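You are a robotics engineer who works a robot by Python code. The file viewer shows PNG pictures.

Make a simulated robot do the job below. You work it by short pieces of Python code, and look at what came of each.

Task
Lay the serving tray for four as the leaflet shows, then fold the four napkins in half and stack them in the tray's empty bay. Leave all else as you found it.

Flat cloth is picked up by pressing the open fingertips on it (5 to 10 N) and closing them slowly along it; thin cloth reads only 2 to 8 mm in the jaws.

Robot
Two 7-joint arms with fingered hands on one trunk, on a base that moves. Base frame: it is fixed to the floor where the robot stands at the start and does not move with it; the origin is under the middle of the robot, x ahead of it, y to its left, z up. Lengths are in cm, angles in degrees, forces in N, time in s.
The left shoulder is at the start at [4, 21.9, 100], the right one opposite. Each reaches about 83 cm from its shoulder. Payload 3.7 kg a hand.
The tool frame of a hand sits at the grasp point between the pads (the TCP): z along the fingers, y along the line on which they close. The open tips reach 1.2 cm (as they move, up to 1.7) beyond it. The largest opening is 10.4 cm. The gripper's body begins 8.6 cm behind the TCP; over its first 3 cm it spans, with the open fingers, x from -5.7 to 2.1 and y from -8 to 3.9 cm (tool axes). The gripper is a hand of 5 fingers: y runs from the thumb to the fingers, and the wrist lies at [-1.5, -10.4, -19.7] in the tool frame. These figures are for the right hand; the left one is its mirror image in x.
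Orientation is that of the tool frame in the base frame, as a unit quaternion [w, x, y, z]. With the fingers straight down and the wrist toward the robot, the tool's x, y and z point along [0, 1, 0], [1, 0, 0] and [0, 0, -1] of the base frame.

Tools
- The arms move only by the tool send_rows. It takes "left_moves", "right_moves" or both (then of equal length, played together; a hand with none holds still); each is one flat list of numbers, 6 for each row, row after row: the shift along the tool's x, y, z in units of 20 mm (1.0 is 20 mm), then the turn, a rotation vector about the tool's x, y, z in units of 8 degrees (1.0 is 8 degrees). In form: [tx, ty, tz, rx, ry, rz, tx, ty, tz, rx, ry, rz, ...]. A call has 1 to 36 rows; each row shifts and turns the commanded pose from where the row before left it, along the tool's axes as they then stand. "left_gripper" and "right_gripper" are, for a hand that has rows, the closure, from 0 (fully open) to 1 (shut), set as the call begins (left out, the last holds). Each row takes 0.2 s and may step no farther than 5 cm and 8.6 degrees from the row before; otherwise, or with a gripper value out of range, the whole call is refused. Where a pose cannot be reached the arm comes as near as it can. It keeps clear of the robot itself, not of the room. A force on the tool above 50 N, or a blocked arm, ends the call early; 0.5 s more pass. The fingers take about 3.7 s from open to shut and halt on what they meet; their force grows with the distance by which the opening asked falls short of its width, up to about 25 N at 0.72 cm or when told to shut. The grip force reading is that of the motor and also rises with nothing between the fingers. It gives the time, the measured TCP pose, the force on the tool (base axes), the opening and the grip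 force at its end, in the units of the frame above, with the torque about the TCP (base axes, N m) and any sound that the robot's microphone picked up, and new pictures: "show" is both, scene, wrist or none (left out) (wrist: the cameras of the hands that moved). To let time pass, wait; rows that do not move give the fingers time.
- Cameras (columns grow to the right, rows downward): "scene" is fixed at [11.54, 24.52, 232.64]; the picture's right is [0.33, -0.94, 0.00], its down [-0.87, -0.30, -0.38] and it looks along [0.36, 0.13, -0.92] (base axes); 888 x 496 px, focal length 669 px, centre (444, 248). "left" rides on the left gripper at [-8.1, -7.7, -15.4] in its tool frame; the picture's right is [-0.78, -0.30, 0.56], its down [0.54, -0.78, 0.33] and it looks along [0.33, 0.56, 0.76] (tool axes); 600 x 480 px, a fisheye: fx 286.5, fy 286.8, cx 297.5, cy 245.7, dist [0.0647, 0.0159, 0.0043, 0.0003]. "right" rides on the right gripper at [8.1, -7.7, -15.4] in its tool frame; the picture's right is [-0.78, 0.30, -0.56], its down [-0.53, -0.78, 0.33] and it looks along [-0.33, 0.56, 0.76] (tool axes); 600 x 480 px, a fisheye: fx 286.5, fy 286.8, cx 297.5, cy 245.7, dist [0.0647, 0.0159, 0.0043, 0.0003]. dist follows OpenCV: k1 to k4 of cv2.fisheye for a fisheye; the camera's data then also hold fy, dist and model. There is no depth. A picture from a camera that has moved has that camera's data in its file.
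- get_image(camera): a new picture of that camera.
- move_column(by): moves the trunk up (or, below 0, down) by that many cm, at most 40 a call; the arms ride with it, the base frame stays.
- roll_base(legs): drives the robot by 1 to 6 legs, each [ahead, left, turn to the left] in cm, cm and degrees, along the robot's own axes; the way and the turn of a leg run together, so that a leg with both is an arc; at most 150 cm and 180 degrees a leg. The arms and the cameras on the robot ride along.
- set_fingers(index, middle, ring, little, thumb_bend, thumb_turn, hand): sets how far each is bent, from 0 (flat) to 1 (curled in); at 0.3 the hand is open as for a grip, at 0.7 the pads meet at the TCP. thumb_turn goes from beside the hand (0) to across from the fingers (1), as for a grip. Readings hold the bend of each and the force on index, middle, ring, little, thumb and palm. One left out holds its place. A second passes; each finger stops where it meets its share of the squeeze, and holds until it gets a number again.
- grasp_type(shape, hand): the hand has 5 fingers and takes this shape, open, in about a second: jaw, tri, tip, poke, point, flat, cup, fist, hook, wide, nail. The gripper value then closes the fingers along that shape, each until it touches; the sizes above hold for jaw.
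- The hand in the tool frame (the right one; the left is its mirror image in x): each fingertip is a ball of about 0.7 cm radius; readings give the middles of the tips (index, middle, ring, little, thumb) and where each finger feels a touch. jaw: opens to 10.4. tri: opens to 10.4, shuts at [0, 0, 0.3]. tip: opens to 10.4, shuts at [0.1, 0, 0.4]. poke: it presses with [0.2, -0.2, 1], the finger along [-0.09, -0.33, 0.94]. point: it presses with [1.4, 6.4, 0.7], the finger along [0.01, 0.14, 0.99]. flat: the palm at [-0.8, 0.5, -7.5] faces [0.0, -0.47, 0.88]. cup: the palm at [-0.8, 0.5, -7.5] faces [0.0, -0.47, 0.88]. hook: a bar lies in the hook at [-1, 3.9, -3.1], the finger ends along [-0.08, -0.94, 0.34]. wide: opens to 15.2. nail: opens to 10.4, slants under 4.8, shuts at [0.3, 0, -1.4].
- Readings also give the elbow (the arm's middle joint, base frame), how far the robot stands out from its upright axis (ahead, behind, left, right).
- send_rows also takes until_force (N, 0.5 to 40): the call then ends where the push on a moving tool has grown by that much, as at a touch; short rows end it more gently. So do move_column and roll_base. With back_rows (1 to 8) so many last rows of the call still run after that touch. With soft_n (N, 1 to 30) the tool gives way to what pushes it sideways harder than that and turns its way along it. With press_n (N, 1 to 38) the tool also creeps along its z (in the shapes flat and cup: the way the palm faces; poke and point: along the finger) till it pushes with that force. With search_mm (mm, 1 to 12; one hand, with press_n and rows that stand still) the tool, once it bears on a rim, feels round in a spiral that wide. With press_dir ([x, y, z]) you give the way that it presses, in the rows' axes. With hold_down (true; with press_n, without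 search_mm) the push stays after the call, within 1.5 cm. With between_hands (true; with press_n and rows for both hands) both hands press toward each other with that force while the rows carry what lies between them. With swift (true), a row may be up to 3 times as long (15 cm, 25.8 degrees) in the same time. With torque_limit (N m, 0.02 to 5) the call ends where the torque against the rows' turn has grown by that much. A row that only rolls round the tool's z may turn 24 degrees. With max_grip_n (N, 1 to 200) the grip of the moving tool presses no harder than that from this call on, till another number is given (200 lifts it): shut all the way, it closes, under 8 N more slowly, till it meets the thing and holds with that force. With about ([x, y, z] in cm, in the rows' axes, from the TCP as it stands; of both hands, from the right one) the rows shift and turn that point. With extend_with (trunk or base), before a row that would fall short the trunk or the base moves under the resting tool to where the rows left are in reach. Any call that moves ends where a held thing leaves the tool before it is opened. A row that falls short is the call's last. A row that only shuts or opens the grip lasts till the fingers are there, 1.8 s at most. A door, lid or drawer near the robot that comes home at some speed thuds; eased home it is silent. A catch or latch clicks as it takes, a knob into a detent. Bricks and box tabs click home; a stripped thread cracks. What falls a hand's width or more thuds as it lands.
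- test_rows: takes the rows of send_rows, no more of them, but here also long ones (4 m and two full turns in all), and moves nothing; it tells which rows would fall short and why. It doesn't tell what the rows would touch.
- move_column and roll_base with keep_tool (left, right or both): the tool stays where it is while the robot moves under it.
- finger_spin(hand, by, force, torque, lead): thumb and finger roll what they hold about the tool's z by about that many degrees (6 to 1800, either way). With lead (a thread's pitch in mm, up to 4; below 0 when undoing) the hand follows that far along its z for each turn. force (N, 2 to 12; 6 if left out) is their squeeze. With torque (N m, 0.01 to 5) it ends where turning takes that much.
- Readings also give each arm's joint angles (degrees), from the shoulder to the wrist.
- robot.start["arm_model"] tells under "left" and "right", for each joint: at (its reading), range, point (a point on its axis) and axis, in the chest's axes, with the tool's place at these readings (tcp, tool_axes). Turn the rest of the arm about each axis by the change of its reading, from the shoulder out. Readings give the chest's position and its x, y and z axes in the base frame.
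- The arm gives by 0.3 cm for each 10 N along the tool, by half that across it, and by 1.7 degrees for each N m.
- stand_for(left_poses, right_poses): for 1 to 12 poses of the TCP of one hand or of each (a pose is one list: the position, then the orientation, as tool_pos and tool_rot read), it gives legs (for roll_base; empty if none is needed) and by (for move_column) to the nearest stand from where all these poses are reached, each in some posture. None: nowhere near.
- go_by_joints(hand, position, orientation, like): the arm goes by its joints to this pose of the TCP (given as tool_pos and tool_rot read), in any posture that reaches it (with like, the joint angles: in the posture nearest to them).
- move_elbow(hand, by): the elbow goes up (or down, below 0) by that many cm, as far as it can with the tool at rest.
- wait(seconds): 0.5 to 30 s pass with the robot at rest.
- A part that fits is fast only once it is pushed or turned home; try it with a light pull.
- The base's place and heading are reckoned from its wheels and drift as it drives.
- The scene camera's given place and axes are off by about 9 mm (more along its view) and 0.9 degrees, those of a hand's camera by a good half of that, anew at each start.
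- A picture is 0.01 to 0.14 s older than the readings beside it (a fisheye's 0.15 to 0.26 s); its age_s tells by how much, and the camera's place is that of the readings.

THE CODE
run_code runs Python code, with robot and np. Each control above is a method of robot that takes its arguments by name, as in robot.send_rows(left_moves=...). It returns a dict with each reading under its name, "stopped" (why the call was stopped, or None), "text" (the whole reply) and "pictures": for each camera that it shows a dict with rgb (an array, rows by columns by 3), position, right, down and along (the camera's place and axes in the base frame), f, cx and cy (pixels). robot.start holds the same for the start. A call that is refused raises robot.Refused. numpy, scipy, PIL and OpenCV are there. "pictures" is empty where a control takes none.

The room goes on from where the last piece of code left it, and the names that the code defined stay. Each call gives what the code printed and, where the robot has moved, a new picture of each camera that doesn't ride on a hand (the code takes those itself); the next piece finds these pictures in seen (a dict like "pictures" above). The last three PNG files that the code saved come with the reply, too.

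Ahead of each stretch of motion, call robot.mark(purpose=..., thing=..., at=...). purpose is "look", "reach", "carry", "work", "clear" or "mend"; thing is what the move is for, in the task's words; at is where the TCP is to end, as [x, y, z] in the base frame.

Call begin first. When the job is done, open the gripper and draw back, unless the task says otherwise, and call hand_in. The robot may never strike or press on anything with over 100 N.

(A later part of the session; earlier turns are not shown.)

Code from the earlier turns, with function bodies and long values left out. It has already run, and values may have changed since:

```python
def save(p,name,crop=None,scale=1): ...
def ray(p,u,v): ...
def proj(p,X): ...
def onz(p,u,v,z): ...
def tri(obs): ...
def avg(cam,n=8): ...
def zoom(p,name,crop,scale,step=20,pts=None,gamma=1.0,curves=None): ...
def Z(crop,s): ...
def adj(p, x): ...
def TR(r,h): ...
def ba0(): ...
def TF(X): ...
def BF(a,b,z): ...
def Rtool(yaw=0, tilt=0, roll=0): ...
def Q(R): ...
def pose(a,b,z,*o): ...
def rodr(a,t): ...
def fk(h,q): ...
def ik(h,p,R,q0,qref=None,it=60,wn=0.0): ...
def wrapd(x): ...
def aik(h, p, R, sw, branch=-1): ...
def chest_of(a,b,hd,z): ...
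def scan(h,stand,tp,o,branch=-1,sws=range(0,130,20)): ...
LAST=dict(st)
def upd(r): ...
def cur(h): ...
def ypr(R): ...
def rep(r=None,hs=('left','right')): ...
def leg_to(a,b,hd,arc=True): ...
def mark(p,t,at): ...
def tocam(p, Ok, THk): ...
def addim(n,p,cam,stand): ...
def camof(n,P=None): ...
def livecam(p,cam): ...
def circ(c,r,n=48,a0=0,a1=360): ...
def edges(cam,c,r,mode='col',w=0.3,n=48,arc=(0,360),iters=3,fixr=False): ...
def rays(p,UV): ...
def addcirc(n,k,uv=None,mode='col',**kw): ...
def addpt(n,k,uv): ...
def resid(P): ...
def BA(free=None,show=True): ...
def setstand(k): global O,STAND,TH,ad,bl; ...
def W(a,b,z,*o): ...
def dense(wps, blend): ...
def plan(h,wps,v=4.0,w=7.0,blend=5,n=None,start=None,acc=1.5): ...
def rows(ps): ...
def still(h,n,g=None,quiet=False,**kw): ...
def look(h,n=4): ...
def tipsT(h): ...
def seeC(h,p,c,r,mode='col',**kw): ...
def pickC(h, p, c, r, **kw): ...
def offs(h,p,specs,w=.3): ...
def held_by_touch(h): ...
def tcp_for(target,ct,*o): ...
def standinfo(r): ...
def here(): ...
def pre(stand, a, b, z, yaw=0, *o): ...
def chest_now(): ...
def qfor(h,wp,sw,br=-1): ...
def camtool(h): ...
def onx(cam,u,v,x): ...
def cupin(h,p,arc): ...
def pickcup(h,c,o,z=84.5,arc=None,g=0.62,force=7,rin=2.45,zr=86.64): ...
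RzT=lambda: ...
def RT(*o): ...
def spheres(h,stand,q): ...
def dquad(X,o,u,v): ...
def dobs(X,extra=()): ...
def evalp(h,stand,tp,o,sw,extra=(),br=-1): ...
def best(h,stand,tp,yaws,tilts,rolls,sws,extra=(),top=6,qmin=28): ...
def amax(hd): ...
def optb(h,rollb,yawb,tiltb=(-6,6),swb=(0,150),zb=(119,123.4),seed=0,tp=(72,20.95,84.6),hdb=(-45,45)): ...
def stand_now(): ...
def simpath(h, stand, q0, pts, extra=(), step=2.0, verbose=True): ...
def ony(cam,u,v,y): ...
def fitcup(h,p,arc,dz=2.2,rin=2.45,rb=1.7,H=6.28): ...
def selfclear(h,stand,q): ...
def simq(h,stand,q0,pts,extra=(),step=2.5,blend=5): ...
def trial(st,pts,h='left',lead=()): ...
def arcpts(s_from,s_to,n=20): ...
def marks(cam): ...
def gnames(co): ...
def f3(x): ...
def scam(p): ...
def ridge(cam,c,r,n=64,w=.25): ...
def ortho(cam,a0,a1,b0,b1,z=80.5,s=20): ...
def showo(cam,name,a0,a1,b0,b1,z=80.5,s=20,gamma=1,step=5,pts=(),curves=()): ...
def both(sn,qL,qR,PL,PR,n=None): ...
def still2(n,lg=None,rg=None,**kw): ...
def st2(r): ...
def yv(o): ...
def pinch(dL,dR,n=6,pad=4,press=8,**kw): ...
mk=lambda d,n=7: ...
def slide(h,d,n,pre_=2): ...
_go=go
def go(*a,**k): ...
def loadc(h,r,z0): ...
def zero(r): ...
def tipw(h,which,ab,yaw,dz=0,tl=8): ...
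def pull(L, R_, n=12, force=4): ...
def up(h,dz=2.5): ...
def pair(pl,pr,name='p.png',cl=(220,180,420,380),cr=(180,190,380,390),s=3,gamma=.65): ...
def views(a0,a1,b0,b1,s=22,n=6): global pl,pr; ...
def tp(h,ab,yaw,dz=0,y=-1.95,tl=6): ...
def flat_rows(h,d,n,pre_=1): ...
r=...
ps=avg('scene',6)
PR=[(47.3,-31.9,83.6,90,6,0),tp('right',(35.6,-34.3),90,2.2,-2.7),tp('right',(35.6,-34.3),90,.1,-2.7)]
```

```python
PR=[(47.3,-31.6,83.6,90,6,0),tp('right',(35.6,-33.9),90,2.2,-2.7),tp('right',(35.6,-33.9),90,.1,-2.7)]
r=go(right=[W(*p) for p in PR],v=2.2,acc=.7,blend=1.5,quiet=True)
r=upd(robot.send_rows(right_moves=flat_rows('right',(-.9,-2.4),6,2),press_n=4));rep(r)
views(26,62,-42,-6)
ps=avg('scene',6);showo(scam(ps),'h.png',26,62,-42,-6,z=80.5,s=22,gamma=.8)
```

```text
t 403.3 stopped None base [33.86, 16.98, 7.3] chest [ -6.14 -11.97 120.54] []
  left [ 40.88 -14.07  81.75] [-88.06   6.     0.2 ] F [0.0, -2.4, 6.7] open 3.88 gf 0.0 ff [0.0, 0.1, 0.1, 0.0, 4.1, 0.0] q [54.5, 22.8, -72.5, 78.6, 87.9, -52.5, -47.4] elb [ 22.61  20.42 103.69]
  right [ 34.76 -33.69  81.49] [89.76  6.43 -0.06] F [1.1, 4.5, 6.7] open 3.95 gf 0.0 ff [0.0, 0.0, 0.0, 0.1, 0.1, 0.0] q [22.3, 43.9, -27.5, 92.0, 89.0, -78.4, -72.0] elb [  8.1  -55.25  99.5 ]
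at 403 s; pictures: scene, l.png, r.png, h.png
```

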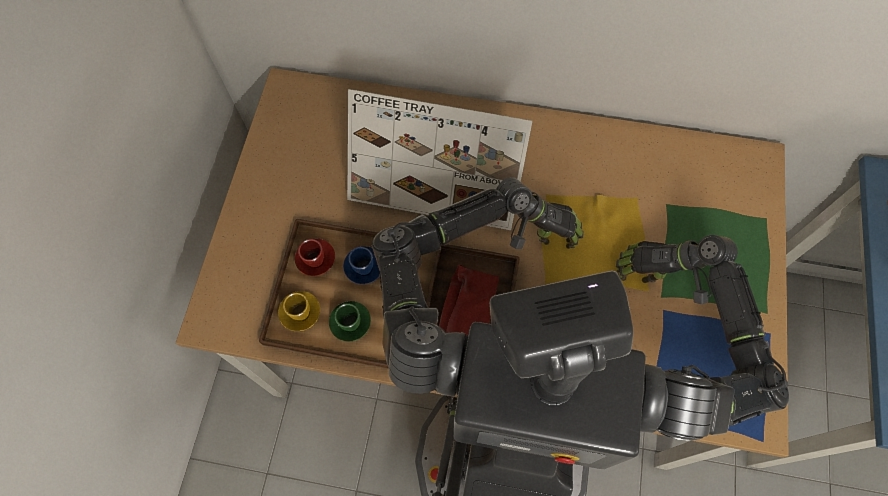

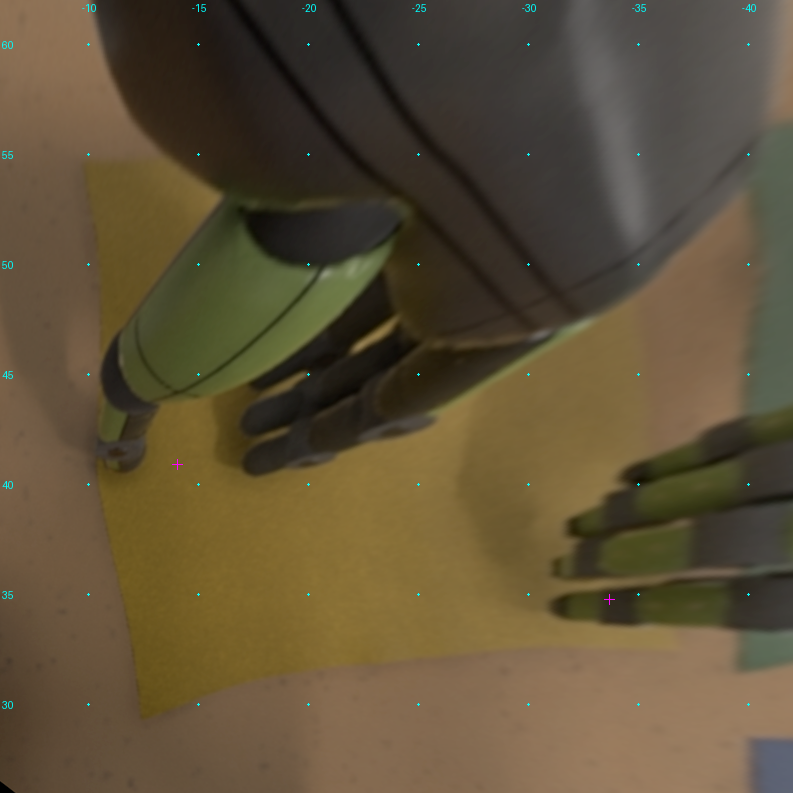

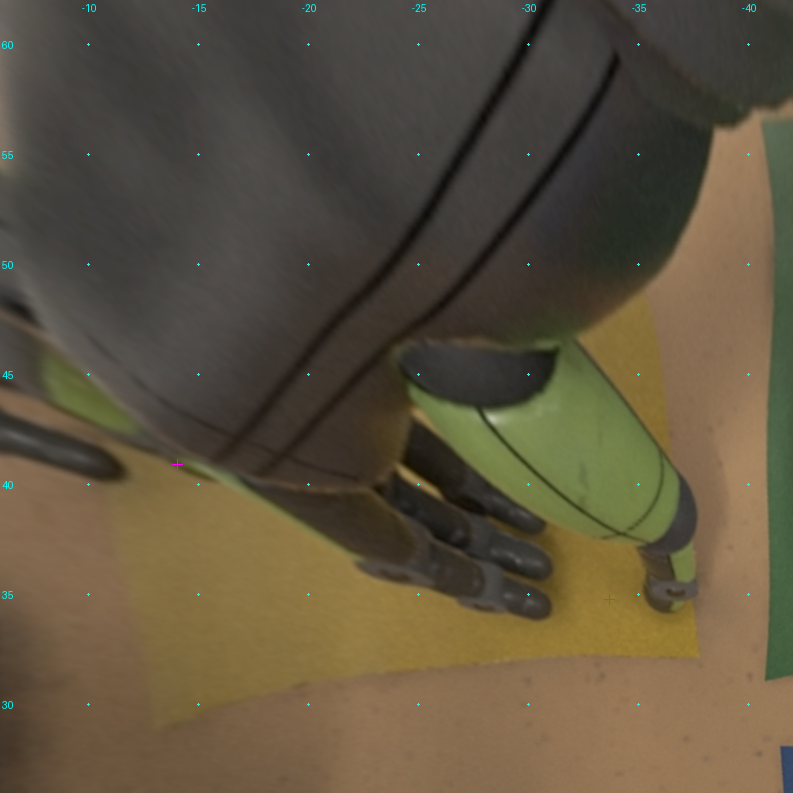

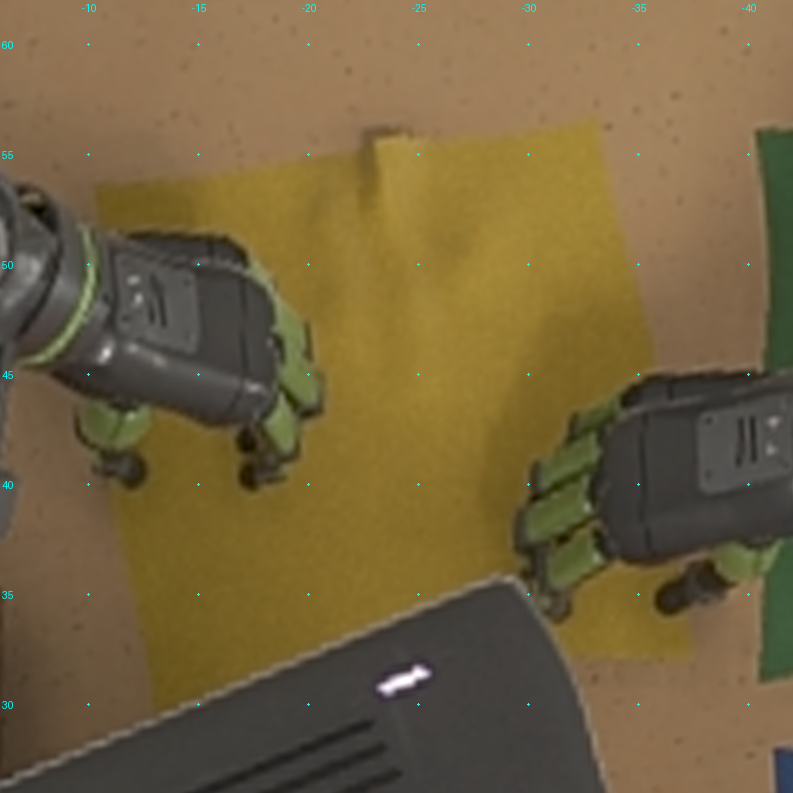

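```python
mark('reach','yellow napkin',(35.9,-24,83))
PL=[(40.9,-14.4,83.8,-88,5,0),(37,-17,84.2,-85,2,0),(35.9,-24,82.8,-83,-.2,0)];PR=[(34.8,-33.3,83.8,90,5,0),(50,-31,84.5,90,2,0),(51.3,-22.8,83.2,93,.3,0)]
both(stand_now(),LAST['left_joint angles'],LAST['right_joint angles'],[(40.88,-14.07,81.75,-88,6,0)]+PL,[(34.76,-33.69,81.5,90,6,0)]+PR)
go(left=[W(*p) for p in PL],right=[W(*p) for p in PR],v=2.4,acc=.7,blend=2.5,dry=True)
```

```text
L q[58, 10, -81, 83, 68, -53, -15] marg 33 err 0.0 self 16.4 dq 9 
   R q[57, 13, -41, 43, 77, -82, -80] marg 30 err 0.0 self 17.8 dq 8 arms 2.4
14 every row is in reach
at 403 s; pictures: scene
```

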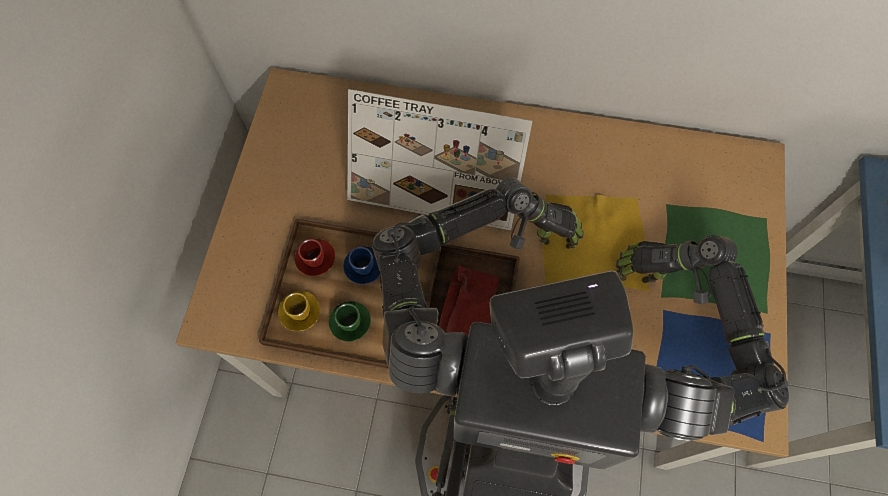

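```python
r=go(left=[W(*p) for p in PL],right=[W(*p) for p in PR],v=2.4,acc=.7,blend=2.5);Z0=zero(r)
views(26,62,-42,-6)
ps=avg('scene',6);showo(scam(ps),'h.png',26,62,-42,-6,z=80.5,s=22,gamma=.8)
```

```text
t 406.4 stopped None base [33.86, 16.98, 7.2] chest [ -5.91 -11.99 120.52] []
  left [ 35.85 -23.92  82.48] [-83.23  -0.07  -0.57] F [0.0, 0.3, -0.2] open 3.78 gf 0.1 ff [0.1, 0.0, 0.1, 0.1, 0.1, 0.1] q [56.7, 10.3, -79.2, 83.2, 67.3, -54.1, -16.4] elb [ 24.34  13.67 103.59]
  right [ 51.24 -23.    82.79] [93.08  0.25  0.21] F [0.3, 0.3, -0.4] open 3.81 gf 0.0 ff [0.0, 0.1, 0.0, 0.0, 0.0, 0.1] q [56.6, 12.9, -40.2, 42.8, 75.9, -82.2, -80.9] elb [ 24.53 -39.71 104.69]
at 406 s; pictures: scene, l.png, r.png, h.png
```

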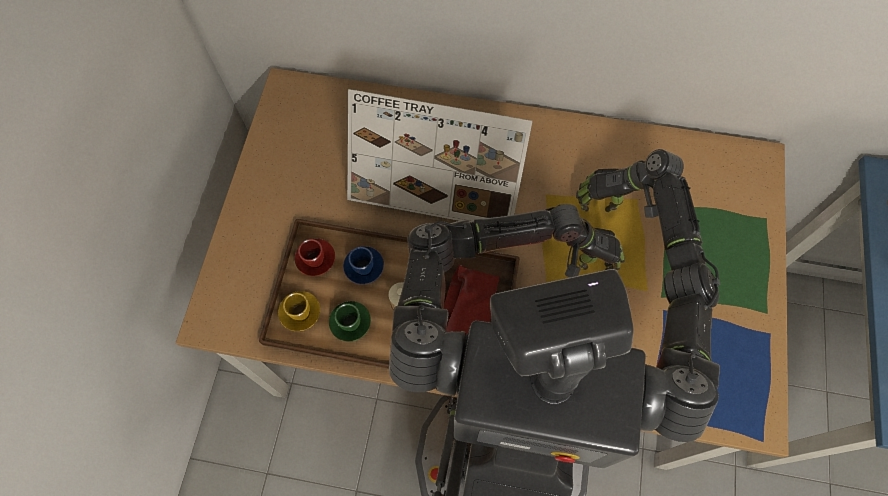

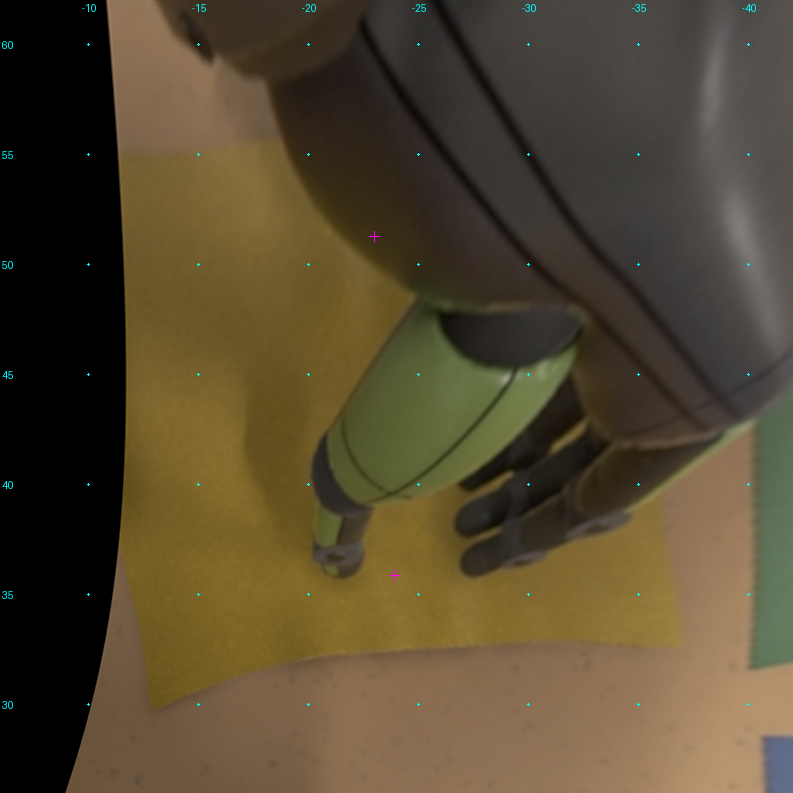

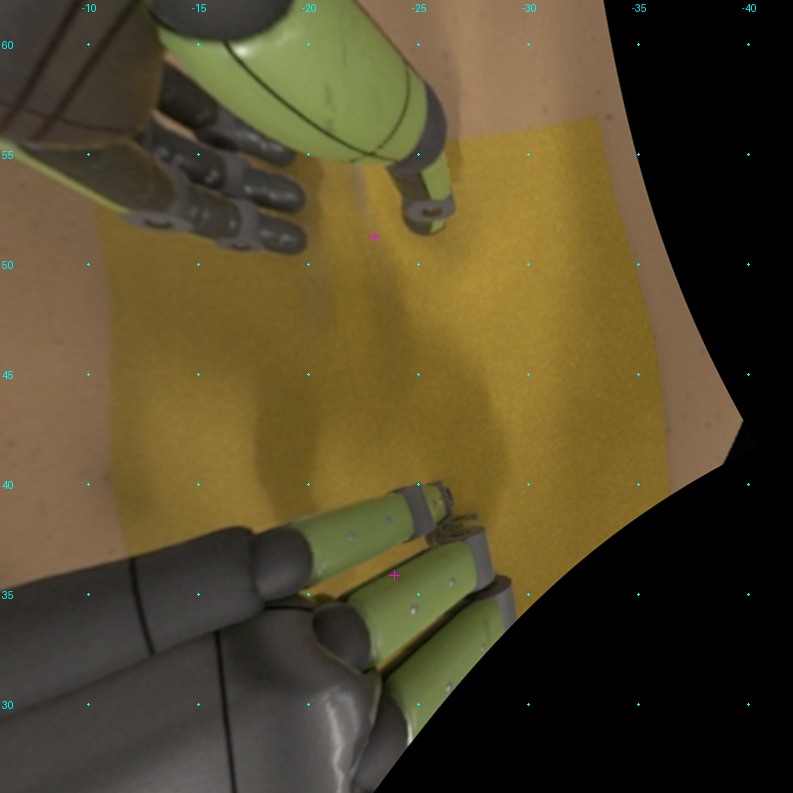

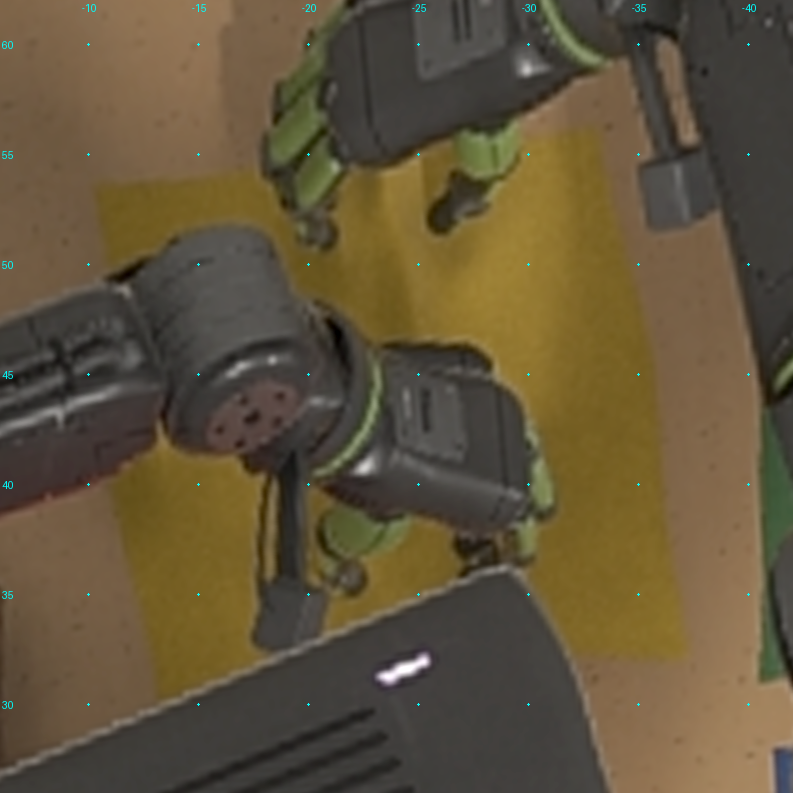

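```python
mark('reach','yellow napkin',(36.2,-24.3,81.3))
r=go(left=[W(36.2,-24.3,82.2,-83,-.25,0)],right=[W(51.6,-22.9,82.4,93,.25,0)],n=2,pad=1,lg=.69,rg=.69,quiet=True);st2(r)
r=go(left=[W(36.2,-24.3,81.35,-83,-.25,0)],right=[W(51.6,-22.9,81.27,93,.25,0)],n=2,quiet=True)
mark('work','yellow napkin',(36.2,-24.3,81.3))
r=still2(3,press_n=3.5);st2(r)
for h in('left','right'): print(h,loadc(h,r,Z0))
pl=look('left');pr=look('right');pair(pl,pr)
```

```text
left None [0.03, 0.02, -0.01] [[-0.56, 2.32, 0.4], [1.15, 2.29, 0.43], [2.8, 2.26, 0.02], [4.28, 2.57, -1.17], [-0.06, -2.38, 0.31]] None
right None [-0.04, 0.04, 0.04] [[0.6, 2.3, 0.41], [-1.15, 2.29, 0.28], [-2.77, 2.39, 0.11], [-4.25, 2.62, -1.23], [-0.01, -2.32, 0.21]] None
t 409.4 stopped None base [33.86, 16.98, 7.2] chest [ -6.02 -11.96 120.48] []
  left [ 36.16 -24.35  81.35] [-83.11  -0.26  -0.2 ] F [0.4, 0.3, 4.0] open 3.22 gf 0.1 ff [0.0, 0.1, 0.0, 0.0, 0.4, 0.1] q [56.8, 9.1, -80.7, 80.5, 67.6, -52.2, -17.3] elb [ 24.48  12.93 103.52]
  right [ 51.67 -22.89  81.24] [92.74 -0.02 -0.23] F [-0.5, 0.4, 3.9] open 3.39 gf 0.0 ff [0.9, 0.0, 0.0, 0.1, 0.0, 0.1] q [57.1, 11.1, -40.2, 37.9, 75.4, -80.0, -83.9] elb [ 24.74 -38.85 104.8 ]
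left [None, None, None, None, [-0.39, -2.7, 1.19]] [0.07, 0.06, -0.02] [[-0.56, 2.32, 0.4], [1.15, 2.29, 0.43], [2.8, 2.26, 0.02], [4.28, 2.57, -1.17], [-0.06, -2.38, 0.31]] [0.46, 0.25, 2.93]
right [[0.99, 2.33, 1.13], None, None, None, None] [0.04, 0.07, 0.06] [[0.57, 2.25, 0.36], [-1.15, 2.29, 0.28], [-2.77, 2.39, 0.11], [-4.25, 2.62, -1.23], [0.03, -2.43, 0.15]] [0.16, 0.07, 3.32]
left (np.float64(-2.5635899985712247), array([ 0.37,  0.08, -4.2 ]))
right (np.float64(1.3945083134694034), array([ 0.75,  0.24, -4.3 ]))
at 409 s; pictures: scene, p.png
```

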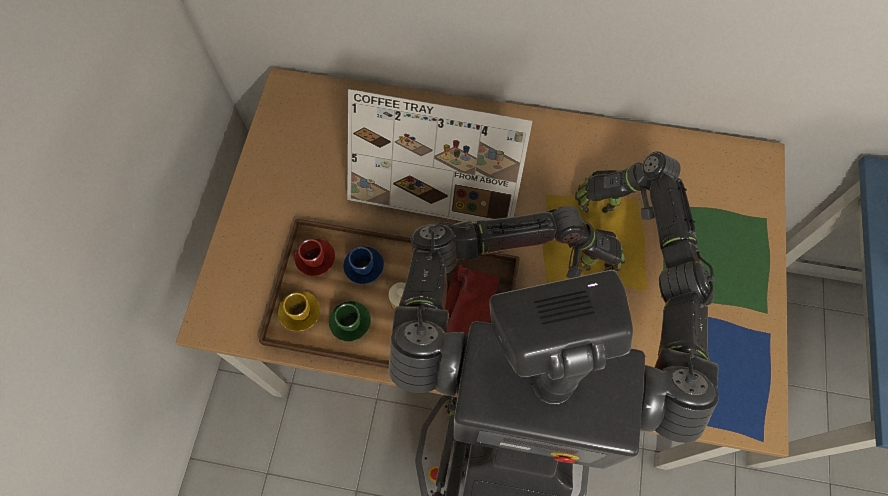

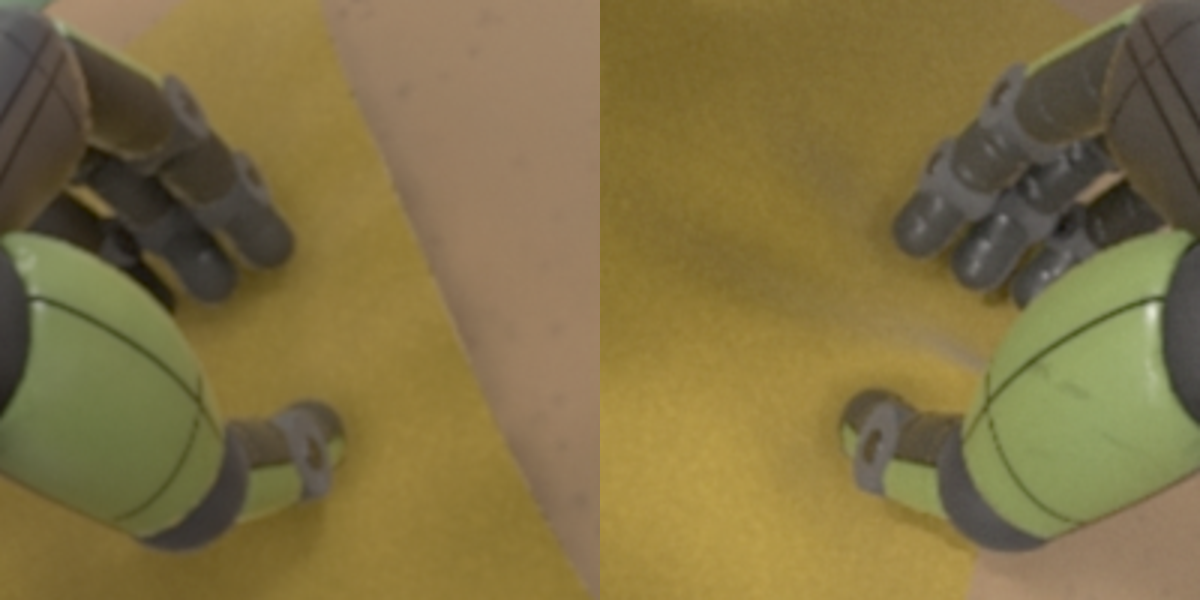

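```python
r=upd(robot.send_rows(left_moves=[0,0,0,.5/8,0,0]+[0.]*12,right_moves=[0,0,0,-.45/8,0,0]+[0.]*12,press_n=4,max_grip_n=7.5));rep(r);st2(r)
for h in('left','right'): print(h,loadc(h,r,Z0))
```

```text
t 410.3 stopped None base [33.86, 16.98, 7.2] chest [ -6.   -11.96 120.47] []
  left [ 36.17 -24.37  81.34] [-83.11  -0.6   -0.16] F [0.3, 0.2, 3.8] open 3.25 gf 0.1 ff [0.0, 0.1, 0.0, 0.0, 0.0, 0.0] q [57.0, 8.9, -80.7, 80.4, 67.5, -52.5, -17.1] elb [ 24.48  12.83 103.59]
  right [ 51.62 -22.9   81.27] [92.62  0.33 -0.14] F [0.1, 0.5, 3.0] open 3.25 gf 0.0 ff [0.1, 0.0, 0.1, 0.0, 0.0, 0.0] q [56.9, 11.3, -40.1, 38.1, 75.5, -80.2, -83.8] elb [ 24.72 -38.94 104.69]
left None [0.01, 0.02, -0.02] [[-0.56, 2.32, 0.4], [1.15, 2.29, 0.43], [2.8, 2.26, 0.02], [4.28, 2.57, -1.17], [-0.06, -2.38, 0.31]] [0.52, 0.15, 3.59]
right None [-0.14, 0.04, 0.04] [[0.59, 2.3, 0.43], [-1.15, 2.29, 0.28], [-2.77, 2.39, 0.11], [-4.25, 2.62, -1.23], [0.03, -2.39, 0.23]] [0.12, 0.42, 4.17]
left (np.float64(-1.0055110074905214), array([ 0.26,  0.13, -4.  ]))
right (np.float64(-3.610079958935949), array([ 0.15,  0.25, -3.4 ]))
at 410 s; pictures: scene
```

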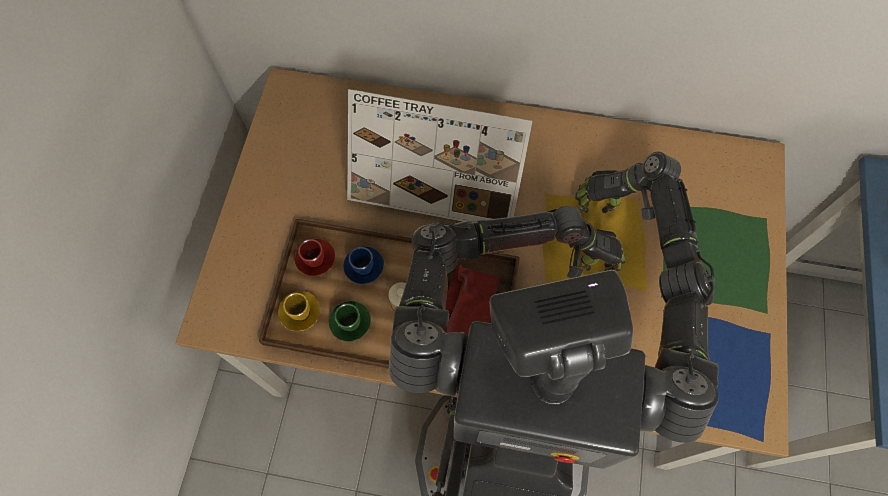

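```python
r=upd(robot.send_rows(left_moves=[0.]*24,right_moves=[0,0,0,.17/8,0,0]+[0.]*18,left_gripper=1,right_gripper=1,press_n=4,max_grip_n=7.5));rep(r);st2(r)
for h in('left','right'): print(h,loadc(h,r,Z0))
views(26,62,-42,-6);pair(pl,pr,name='h.png',cl=(250,200,410,360),cr=(200,200,360,360),s=4)
```

```text
t 411.6 stopped None base [33.86, 16.97, 7.2] chest [ -6.01 -12.03 120.49] []
  left [ 36.13 -24.57  81.42] [-83.23  -0.48  -0.17] F [0.8, -2.3, 3.7] open 1.12 gf 0.1 ff [0.0, 0.0, 0.1, 0.0, 0.0, 0.0] q [57.0, 8.7, -80.7, 80.3, 67.5, -52.5, -17.1] elb [ 24.55  12.7  103.6 ]
  right [ 51.65 -23.    81.29] [92.62  0.33 -0.14] F [0.4, 0.6, 2.6] open 0.53 gf 1.6 ff [0.0, 0.0, 0.0, 0.0, 0.1, 0.0] q [57.0, 11.3, -40.0, 38.0, 75.5, -80.2, -83.9] elb [ 24.72 -38.94 104.69]
left None [-0.04, 0.0, -0.03] [[-0.54, 0.78, 0.42], [1.09, 0.76, 0.41], [2.84, 0.44, 0.06], [4.29, 0.69, -1.28], [0.06, -2.05, 0.24]] [-0.15, 0.02, 4.43]
right None [-0.08, 0.06, 0.08] [[0.62, 0.27, 0.4], [-1.09, 0.36, 0.39], [-2.73, 0.18, 0.0], [-4.28, 0.34, -1.16], [0.04, -2.1, 0.32]] [0.19, -1.34, 4.23]
left (np.float64(-0.3830540808660369), array([ 0.13,  2.68, -3.92]))
right (np.float64(-2.0191446385113387), array([-0.16,  0.3 , -3.  ]))
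at 412 s; pictures: scene, l.png, r.png, h.png
```

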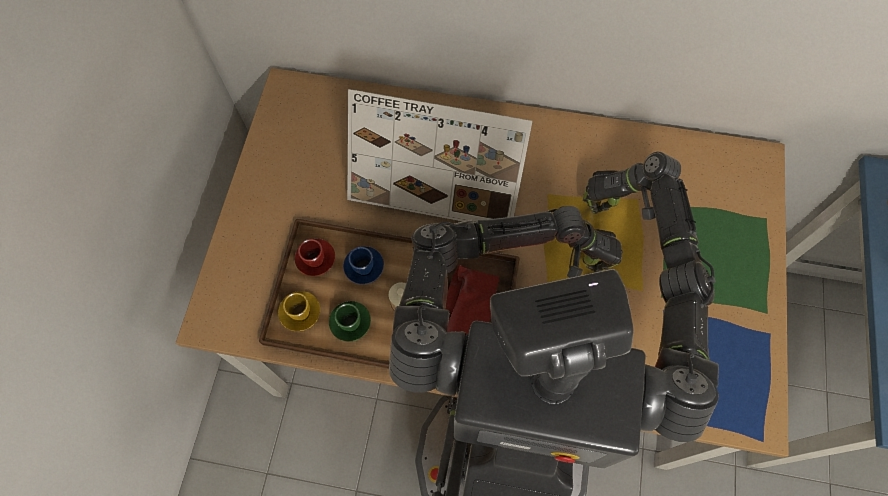

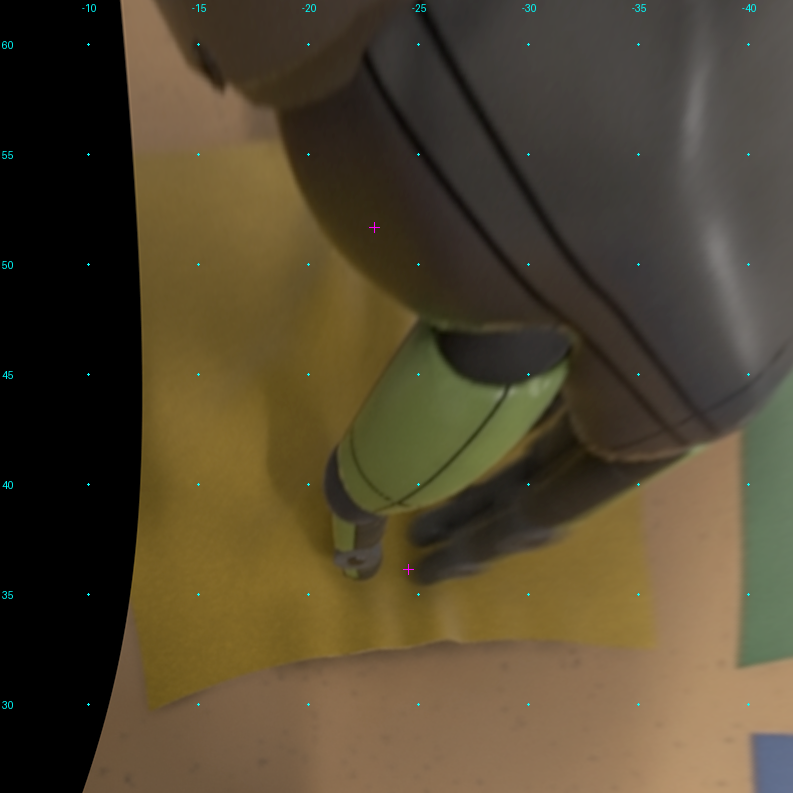

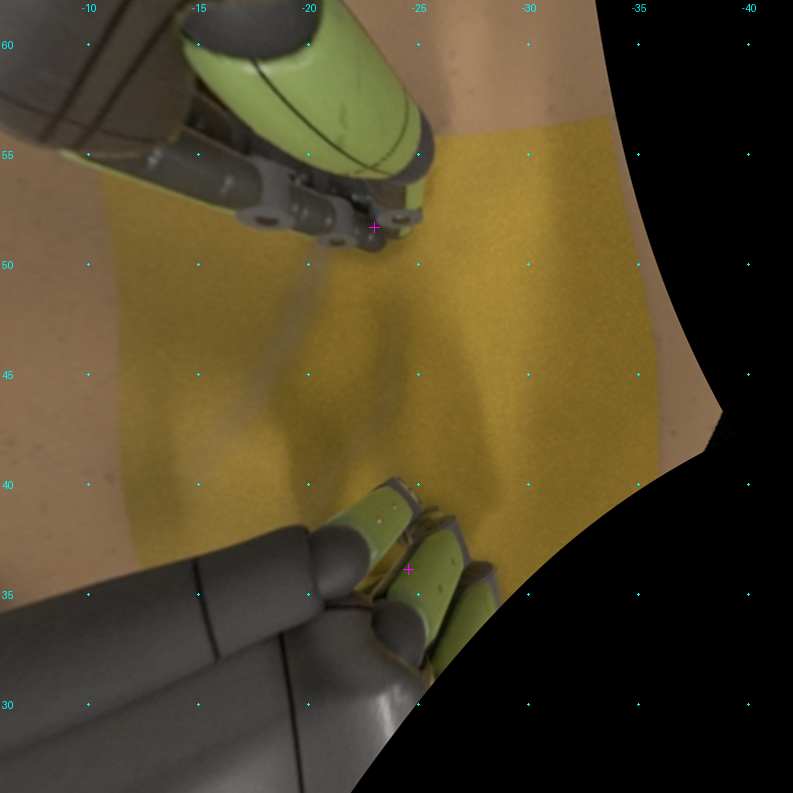

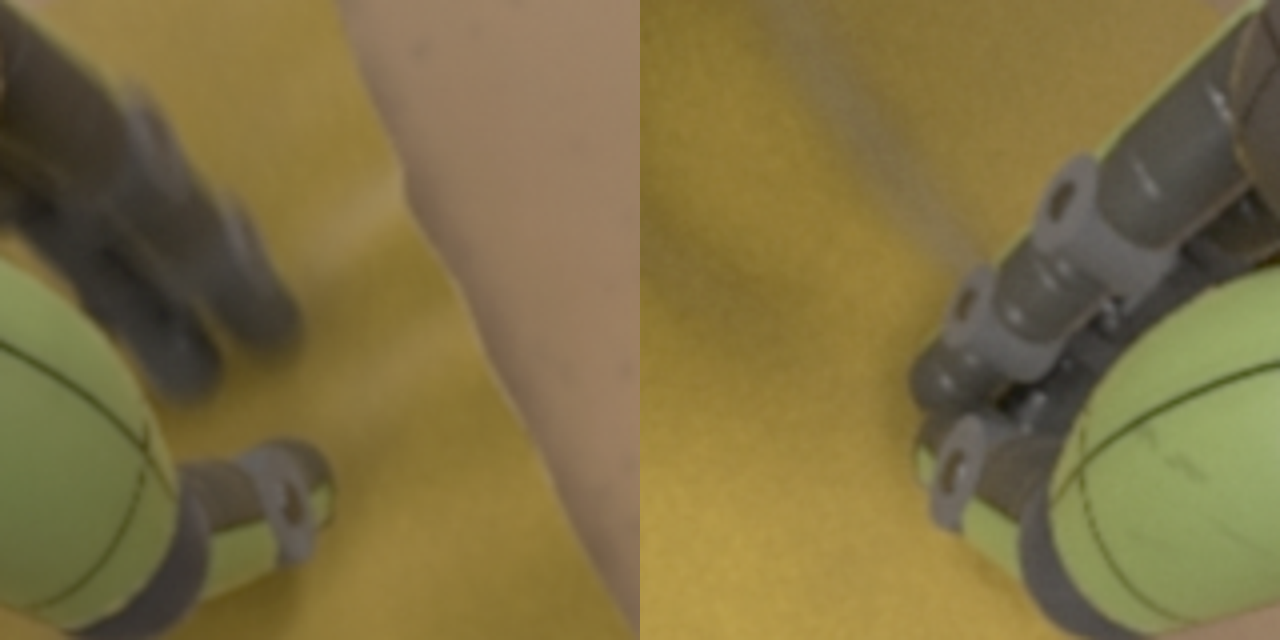

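```python
r=upd(robot.wait(seconds=.5));rep(r);st2(r)
views(26,62,-42,-6);pair(pl,pr,name='h.png',cl=(250,200,410,360),cr=(200,200,360,360),s=4)
```

```text
t 413.0 stopped None base [33.86, 16.98, 7.3] chest [ -5.94 -11.96 120.47] []
  left [ 36.19 -24.26  81.25] [-83.11  -0.84  -0.24] F [0.0, 0.3, 0.4] open 0.0 gf 7.9 ff [0.0, 0.1, 0.0, 0.0, 0.0, 0.0] q [57.0, 8.9, -80.8, 80.3, 67.4, -52.6, -17.1] elb [ 24.46  12.85 103.61]
  right [ 51.65 -22.89  81.23] [92.74  0.45 -0.15] F [0.6, 0.6, 0.9] open 0.0 gf 8.3 ff [0.1, 0.0, 0.1, 0.0, 0.0, 0.1] q [56.9, 11.3, -39.9, 38.1, 75.6, -80.2, -84.0] elb [ 24.72 -38.94 104.69]
left None [0.02, 0.03, 0.0] [[-0.58, -0.14, 0.16], [1.04, -0.19, 0.28], [2.68, -0.1, 0.05], [4.22, 0.21, -1.15], [-0.04, -1.06, 0.22]] [-0.28, 0.35, 0.81]
right None [-0.07, 0.04, 0.05] [[0.72, -0.09, 0.32], [-0.99, -0.1, 0.33], [-2.7, 0.03, 0.04], [-4.22, 0.2, -1.18], [0.01, -1.03, 0.1]] [0.58, 0.55, 0.79]
at 413 s; pictures: scene, l.png, r.png, h.png
```

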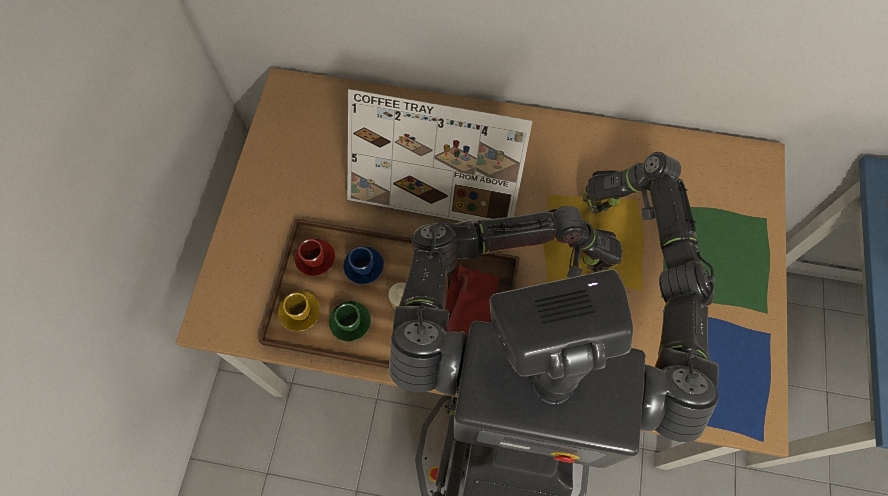

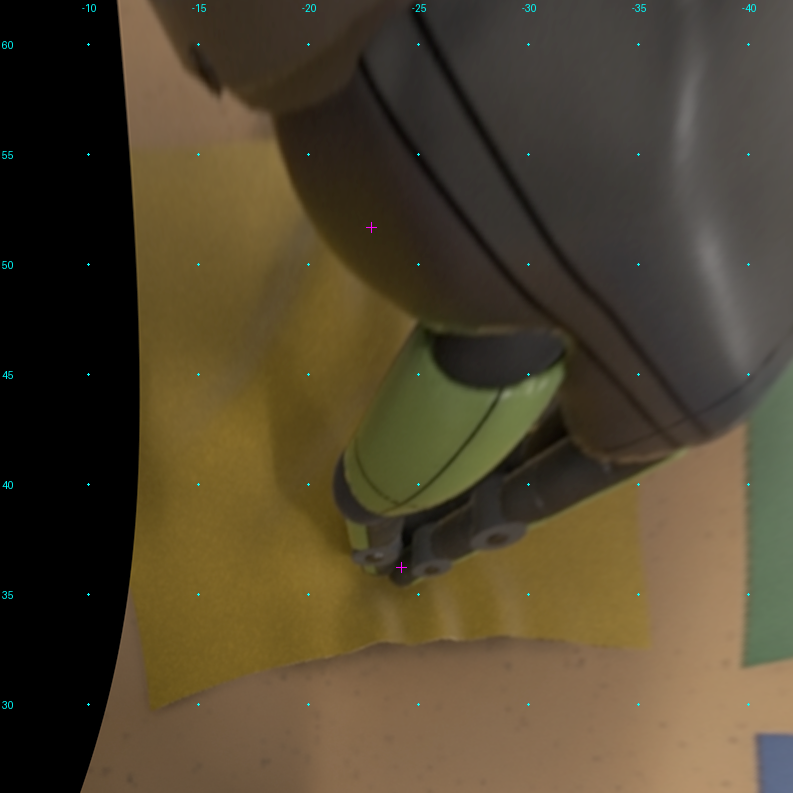

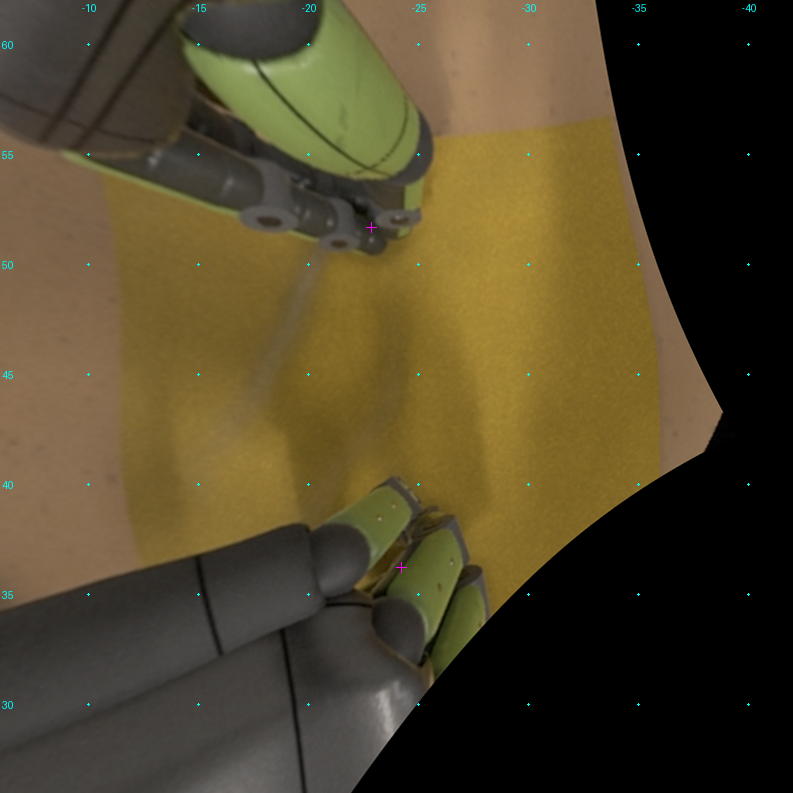

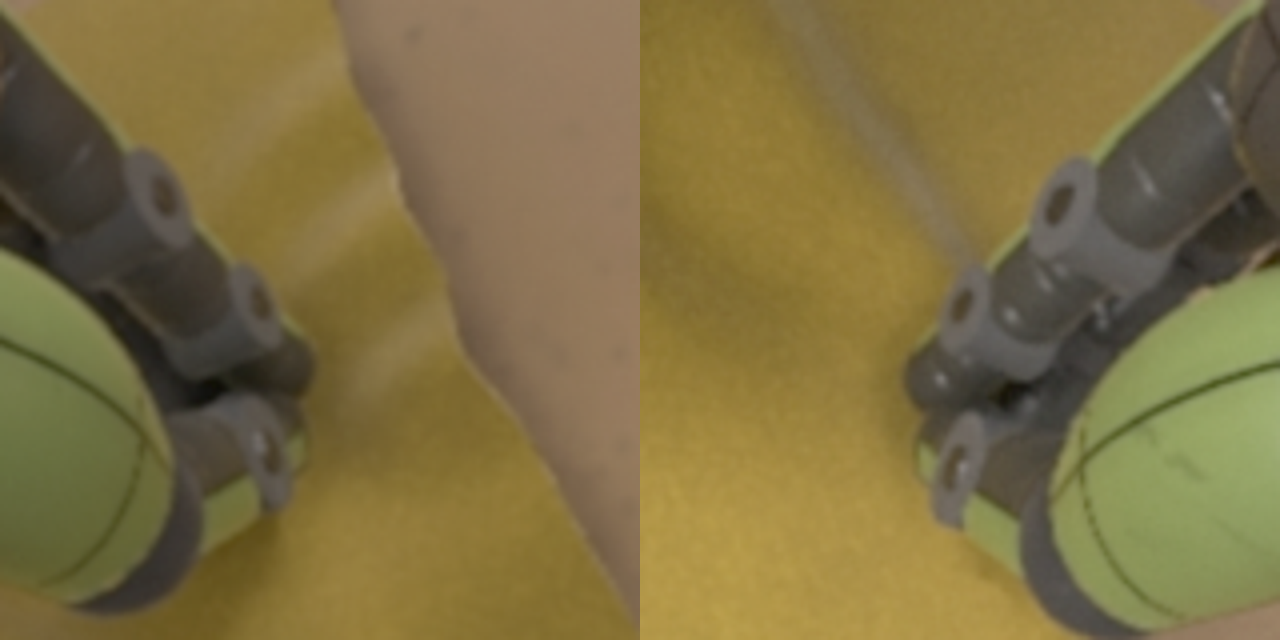

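```python
mark('mend','yellow napkin',(36.2,-23.7,82.5))
r=_go(left=[W(36.2,-24.2,82.8,-83,-.3,0)],right=[W(51.6,-22.9,82.8,93,.3,0)],n=2,quiet=True)
r=go(left=[W(36.2,-23.6,82.6,-83,-.3,0)],right=[W(51.4,-22.9,82.6,93,.3,0)],n=2,pad=1,lg=.45,rg=.45,max_grip_n=200)
r=upd(robot.wait(seconds=.5));st2(r);Z0=zero(r)
views(26,62,-42,-6)
```

```text
t 415.0 stopped None base [33.86, 16.98, 7.2] chest [ -5.91 -11.99 120.47] []
  left [ 36.17 -23.64  82.59] [-82.77  -0.1    0.13] F [0.1, 0.0, 0.1] open 5.53 gf 0.1 ff [0.0, 0.0, 0.1, 0.0, 0.1, 0.0] q [57.5, 10.9, -80.0, 83.8, 66.9, -53.4, -15.4] elb [ 24.61  13.92 103.92]
  right [ 51.39 -22.91  82.59] [93.08  0.11 -0.01] F [0.4, 0.6, -0.3] open 5.74 gf 0.0 ff [0.1, 0.0, 0.0, 0.0, 0.0, 0.1] q [56.6, 12.5, -39.9, 42.4, 75.4, -81.9, -81.2] elb [ 24.54 -39.6  104.61]
left None [0.05, 0.01, -0.01] [[-0.57, 3.45, 0.36], [1.11, 3.51, 0.41], [2.77, 3.6, 0.08], [4.35, 3.9, -1.19], [-0.02, -3.75, 0.27]] [0.08, 0.0, 0.1]
right None [-0.05, 0.07, 0.05] [[0.6, 3.47, 0.41], [-1.06, 3.57, 0.41], [-2.81, 3.69, -0.03], [-4.19, 3.88, -1.23], [0.03, -3.71, 0.32]] [0.41, 0.57, -0.32]
at 416 s; pictures: scene, l.png, r.png, h.png
```

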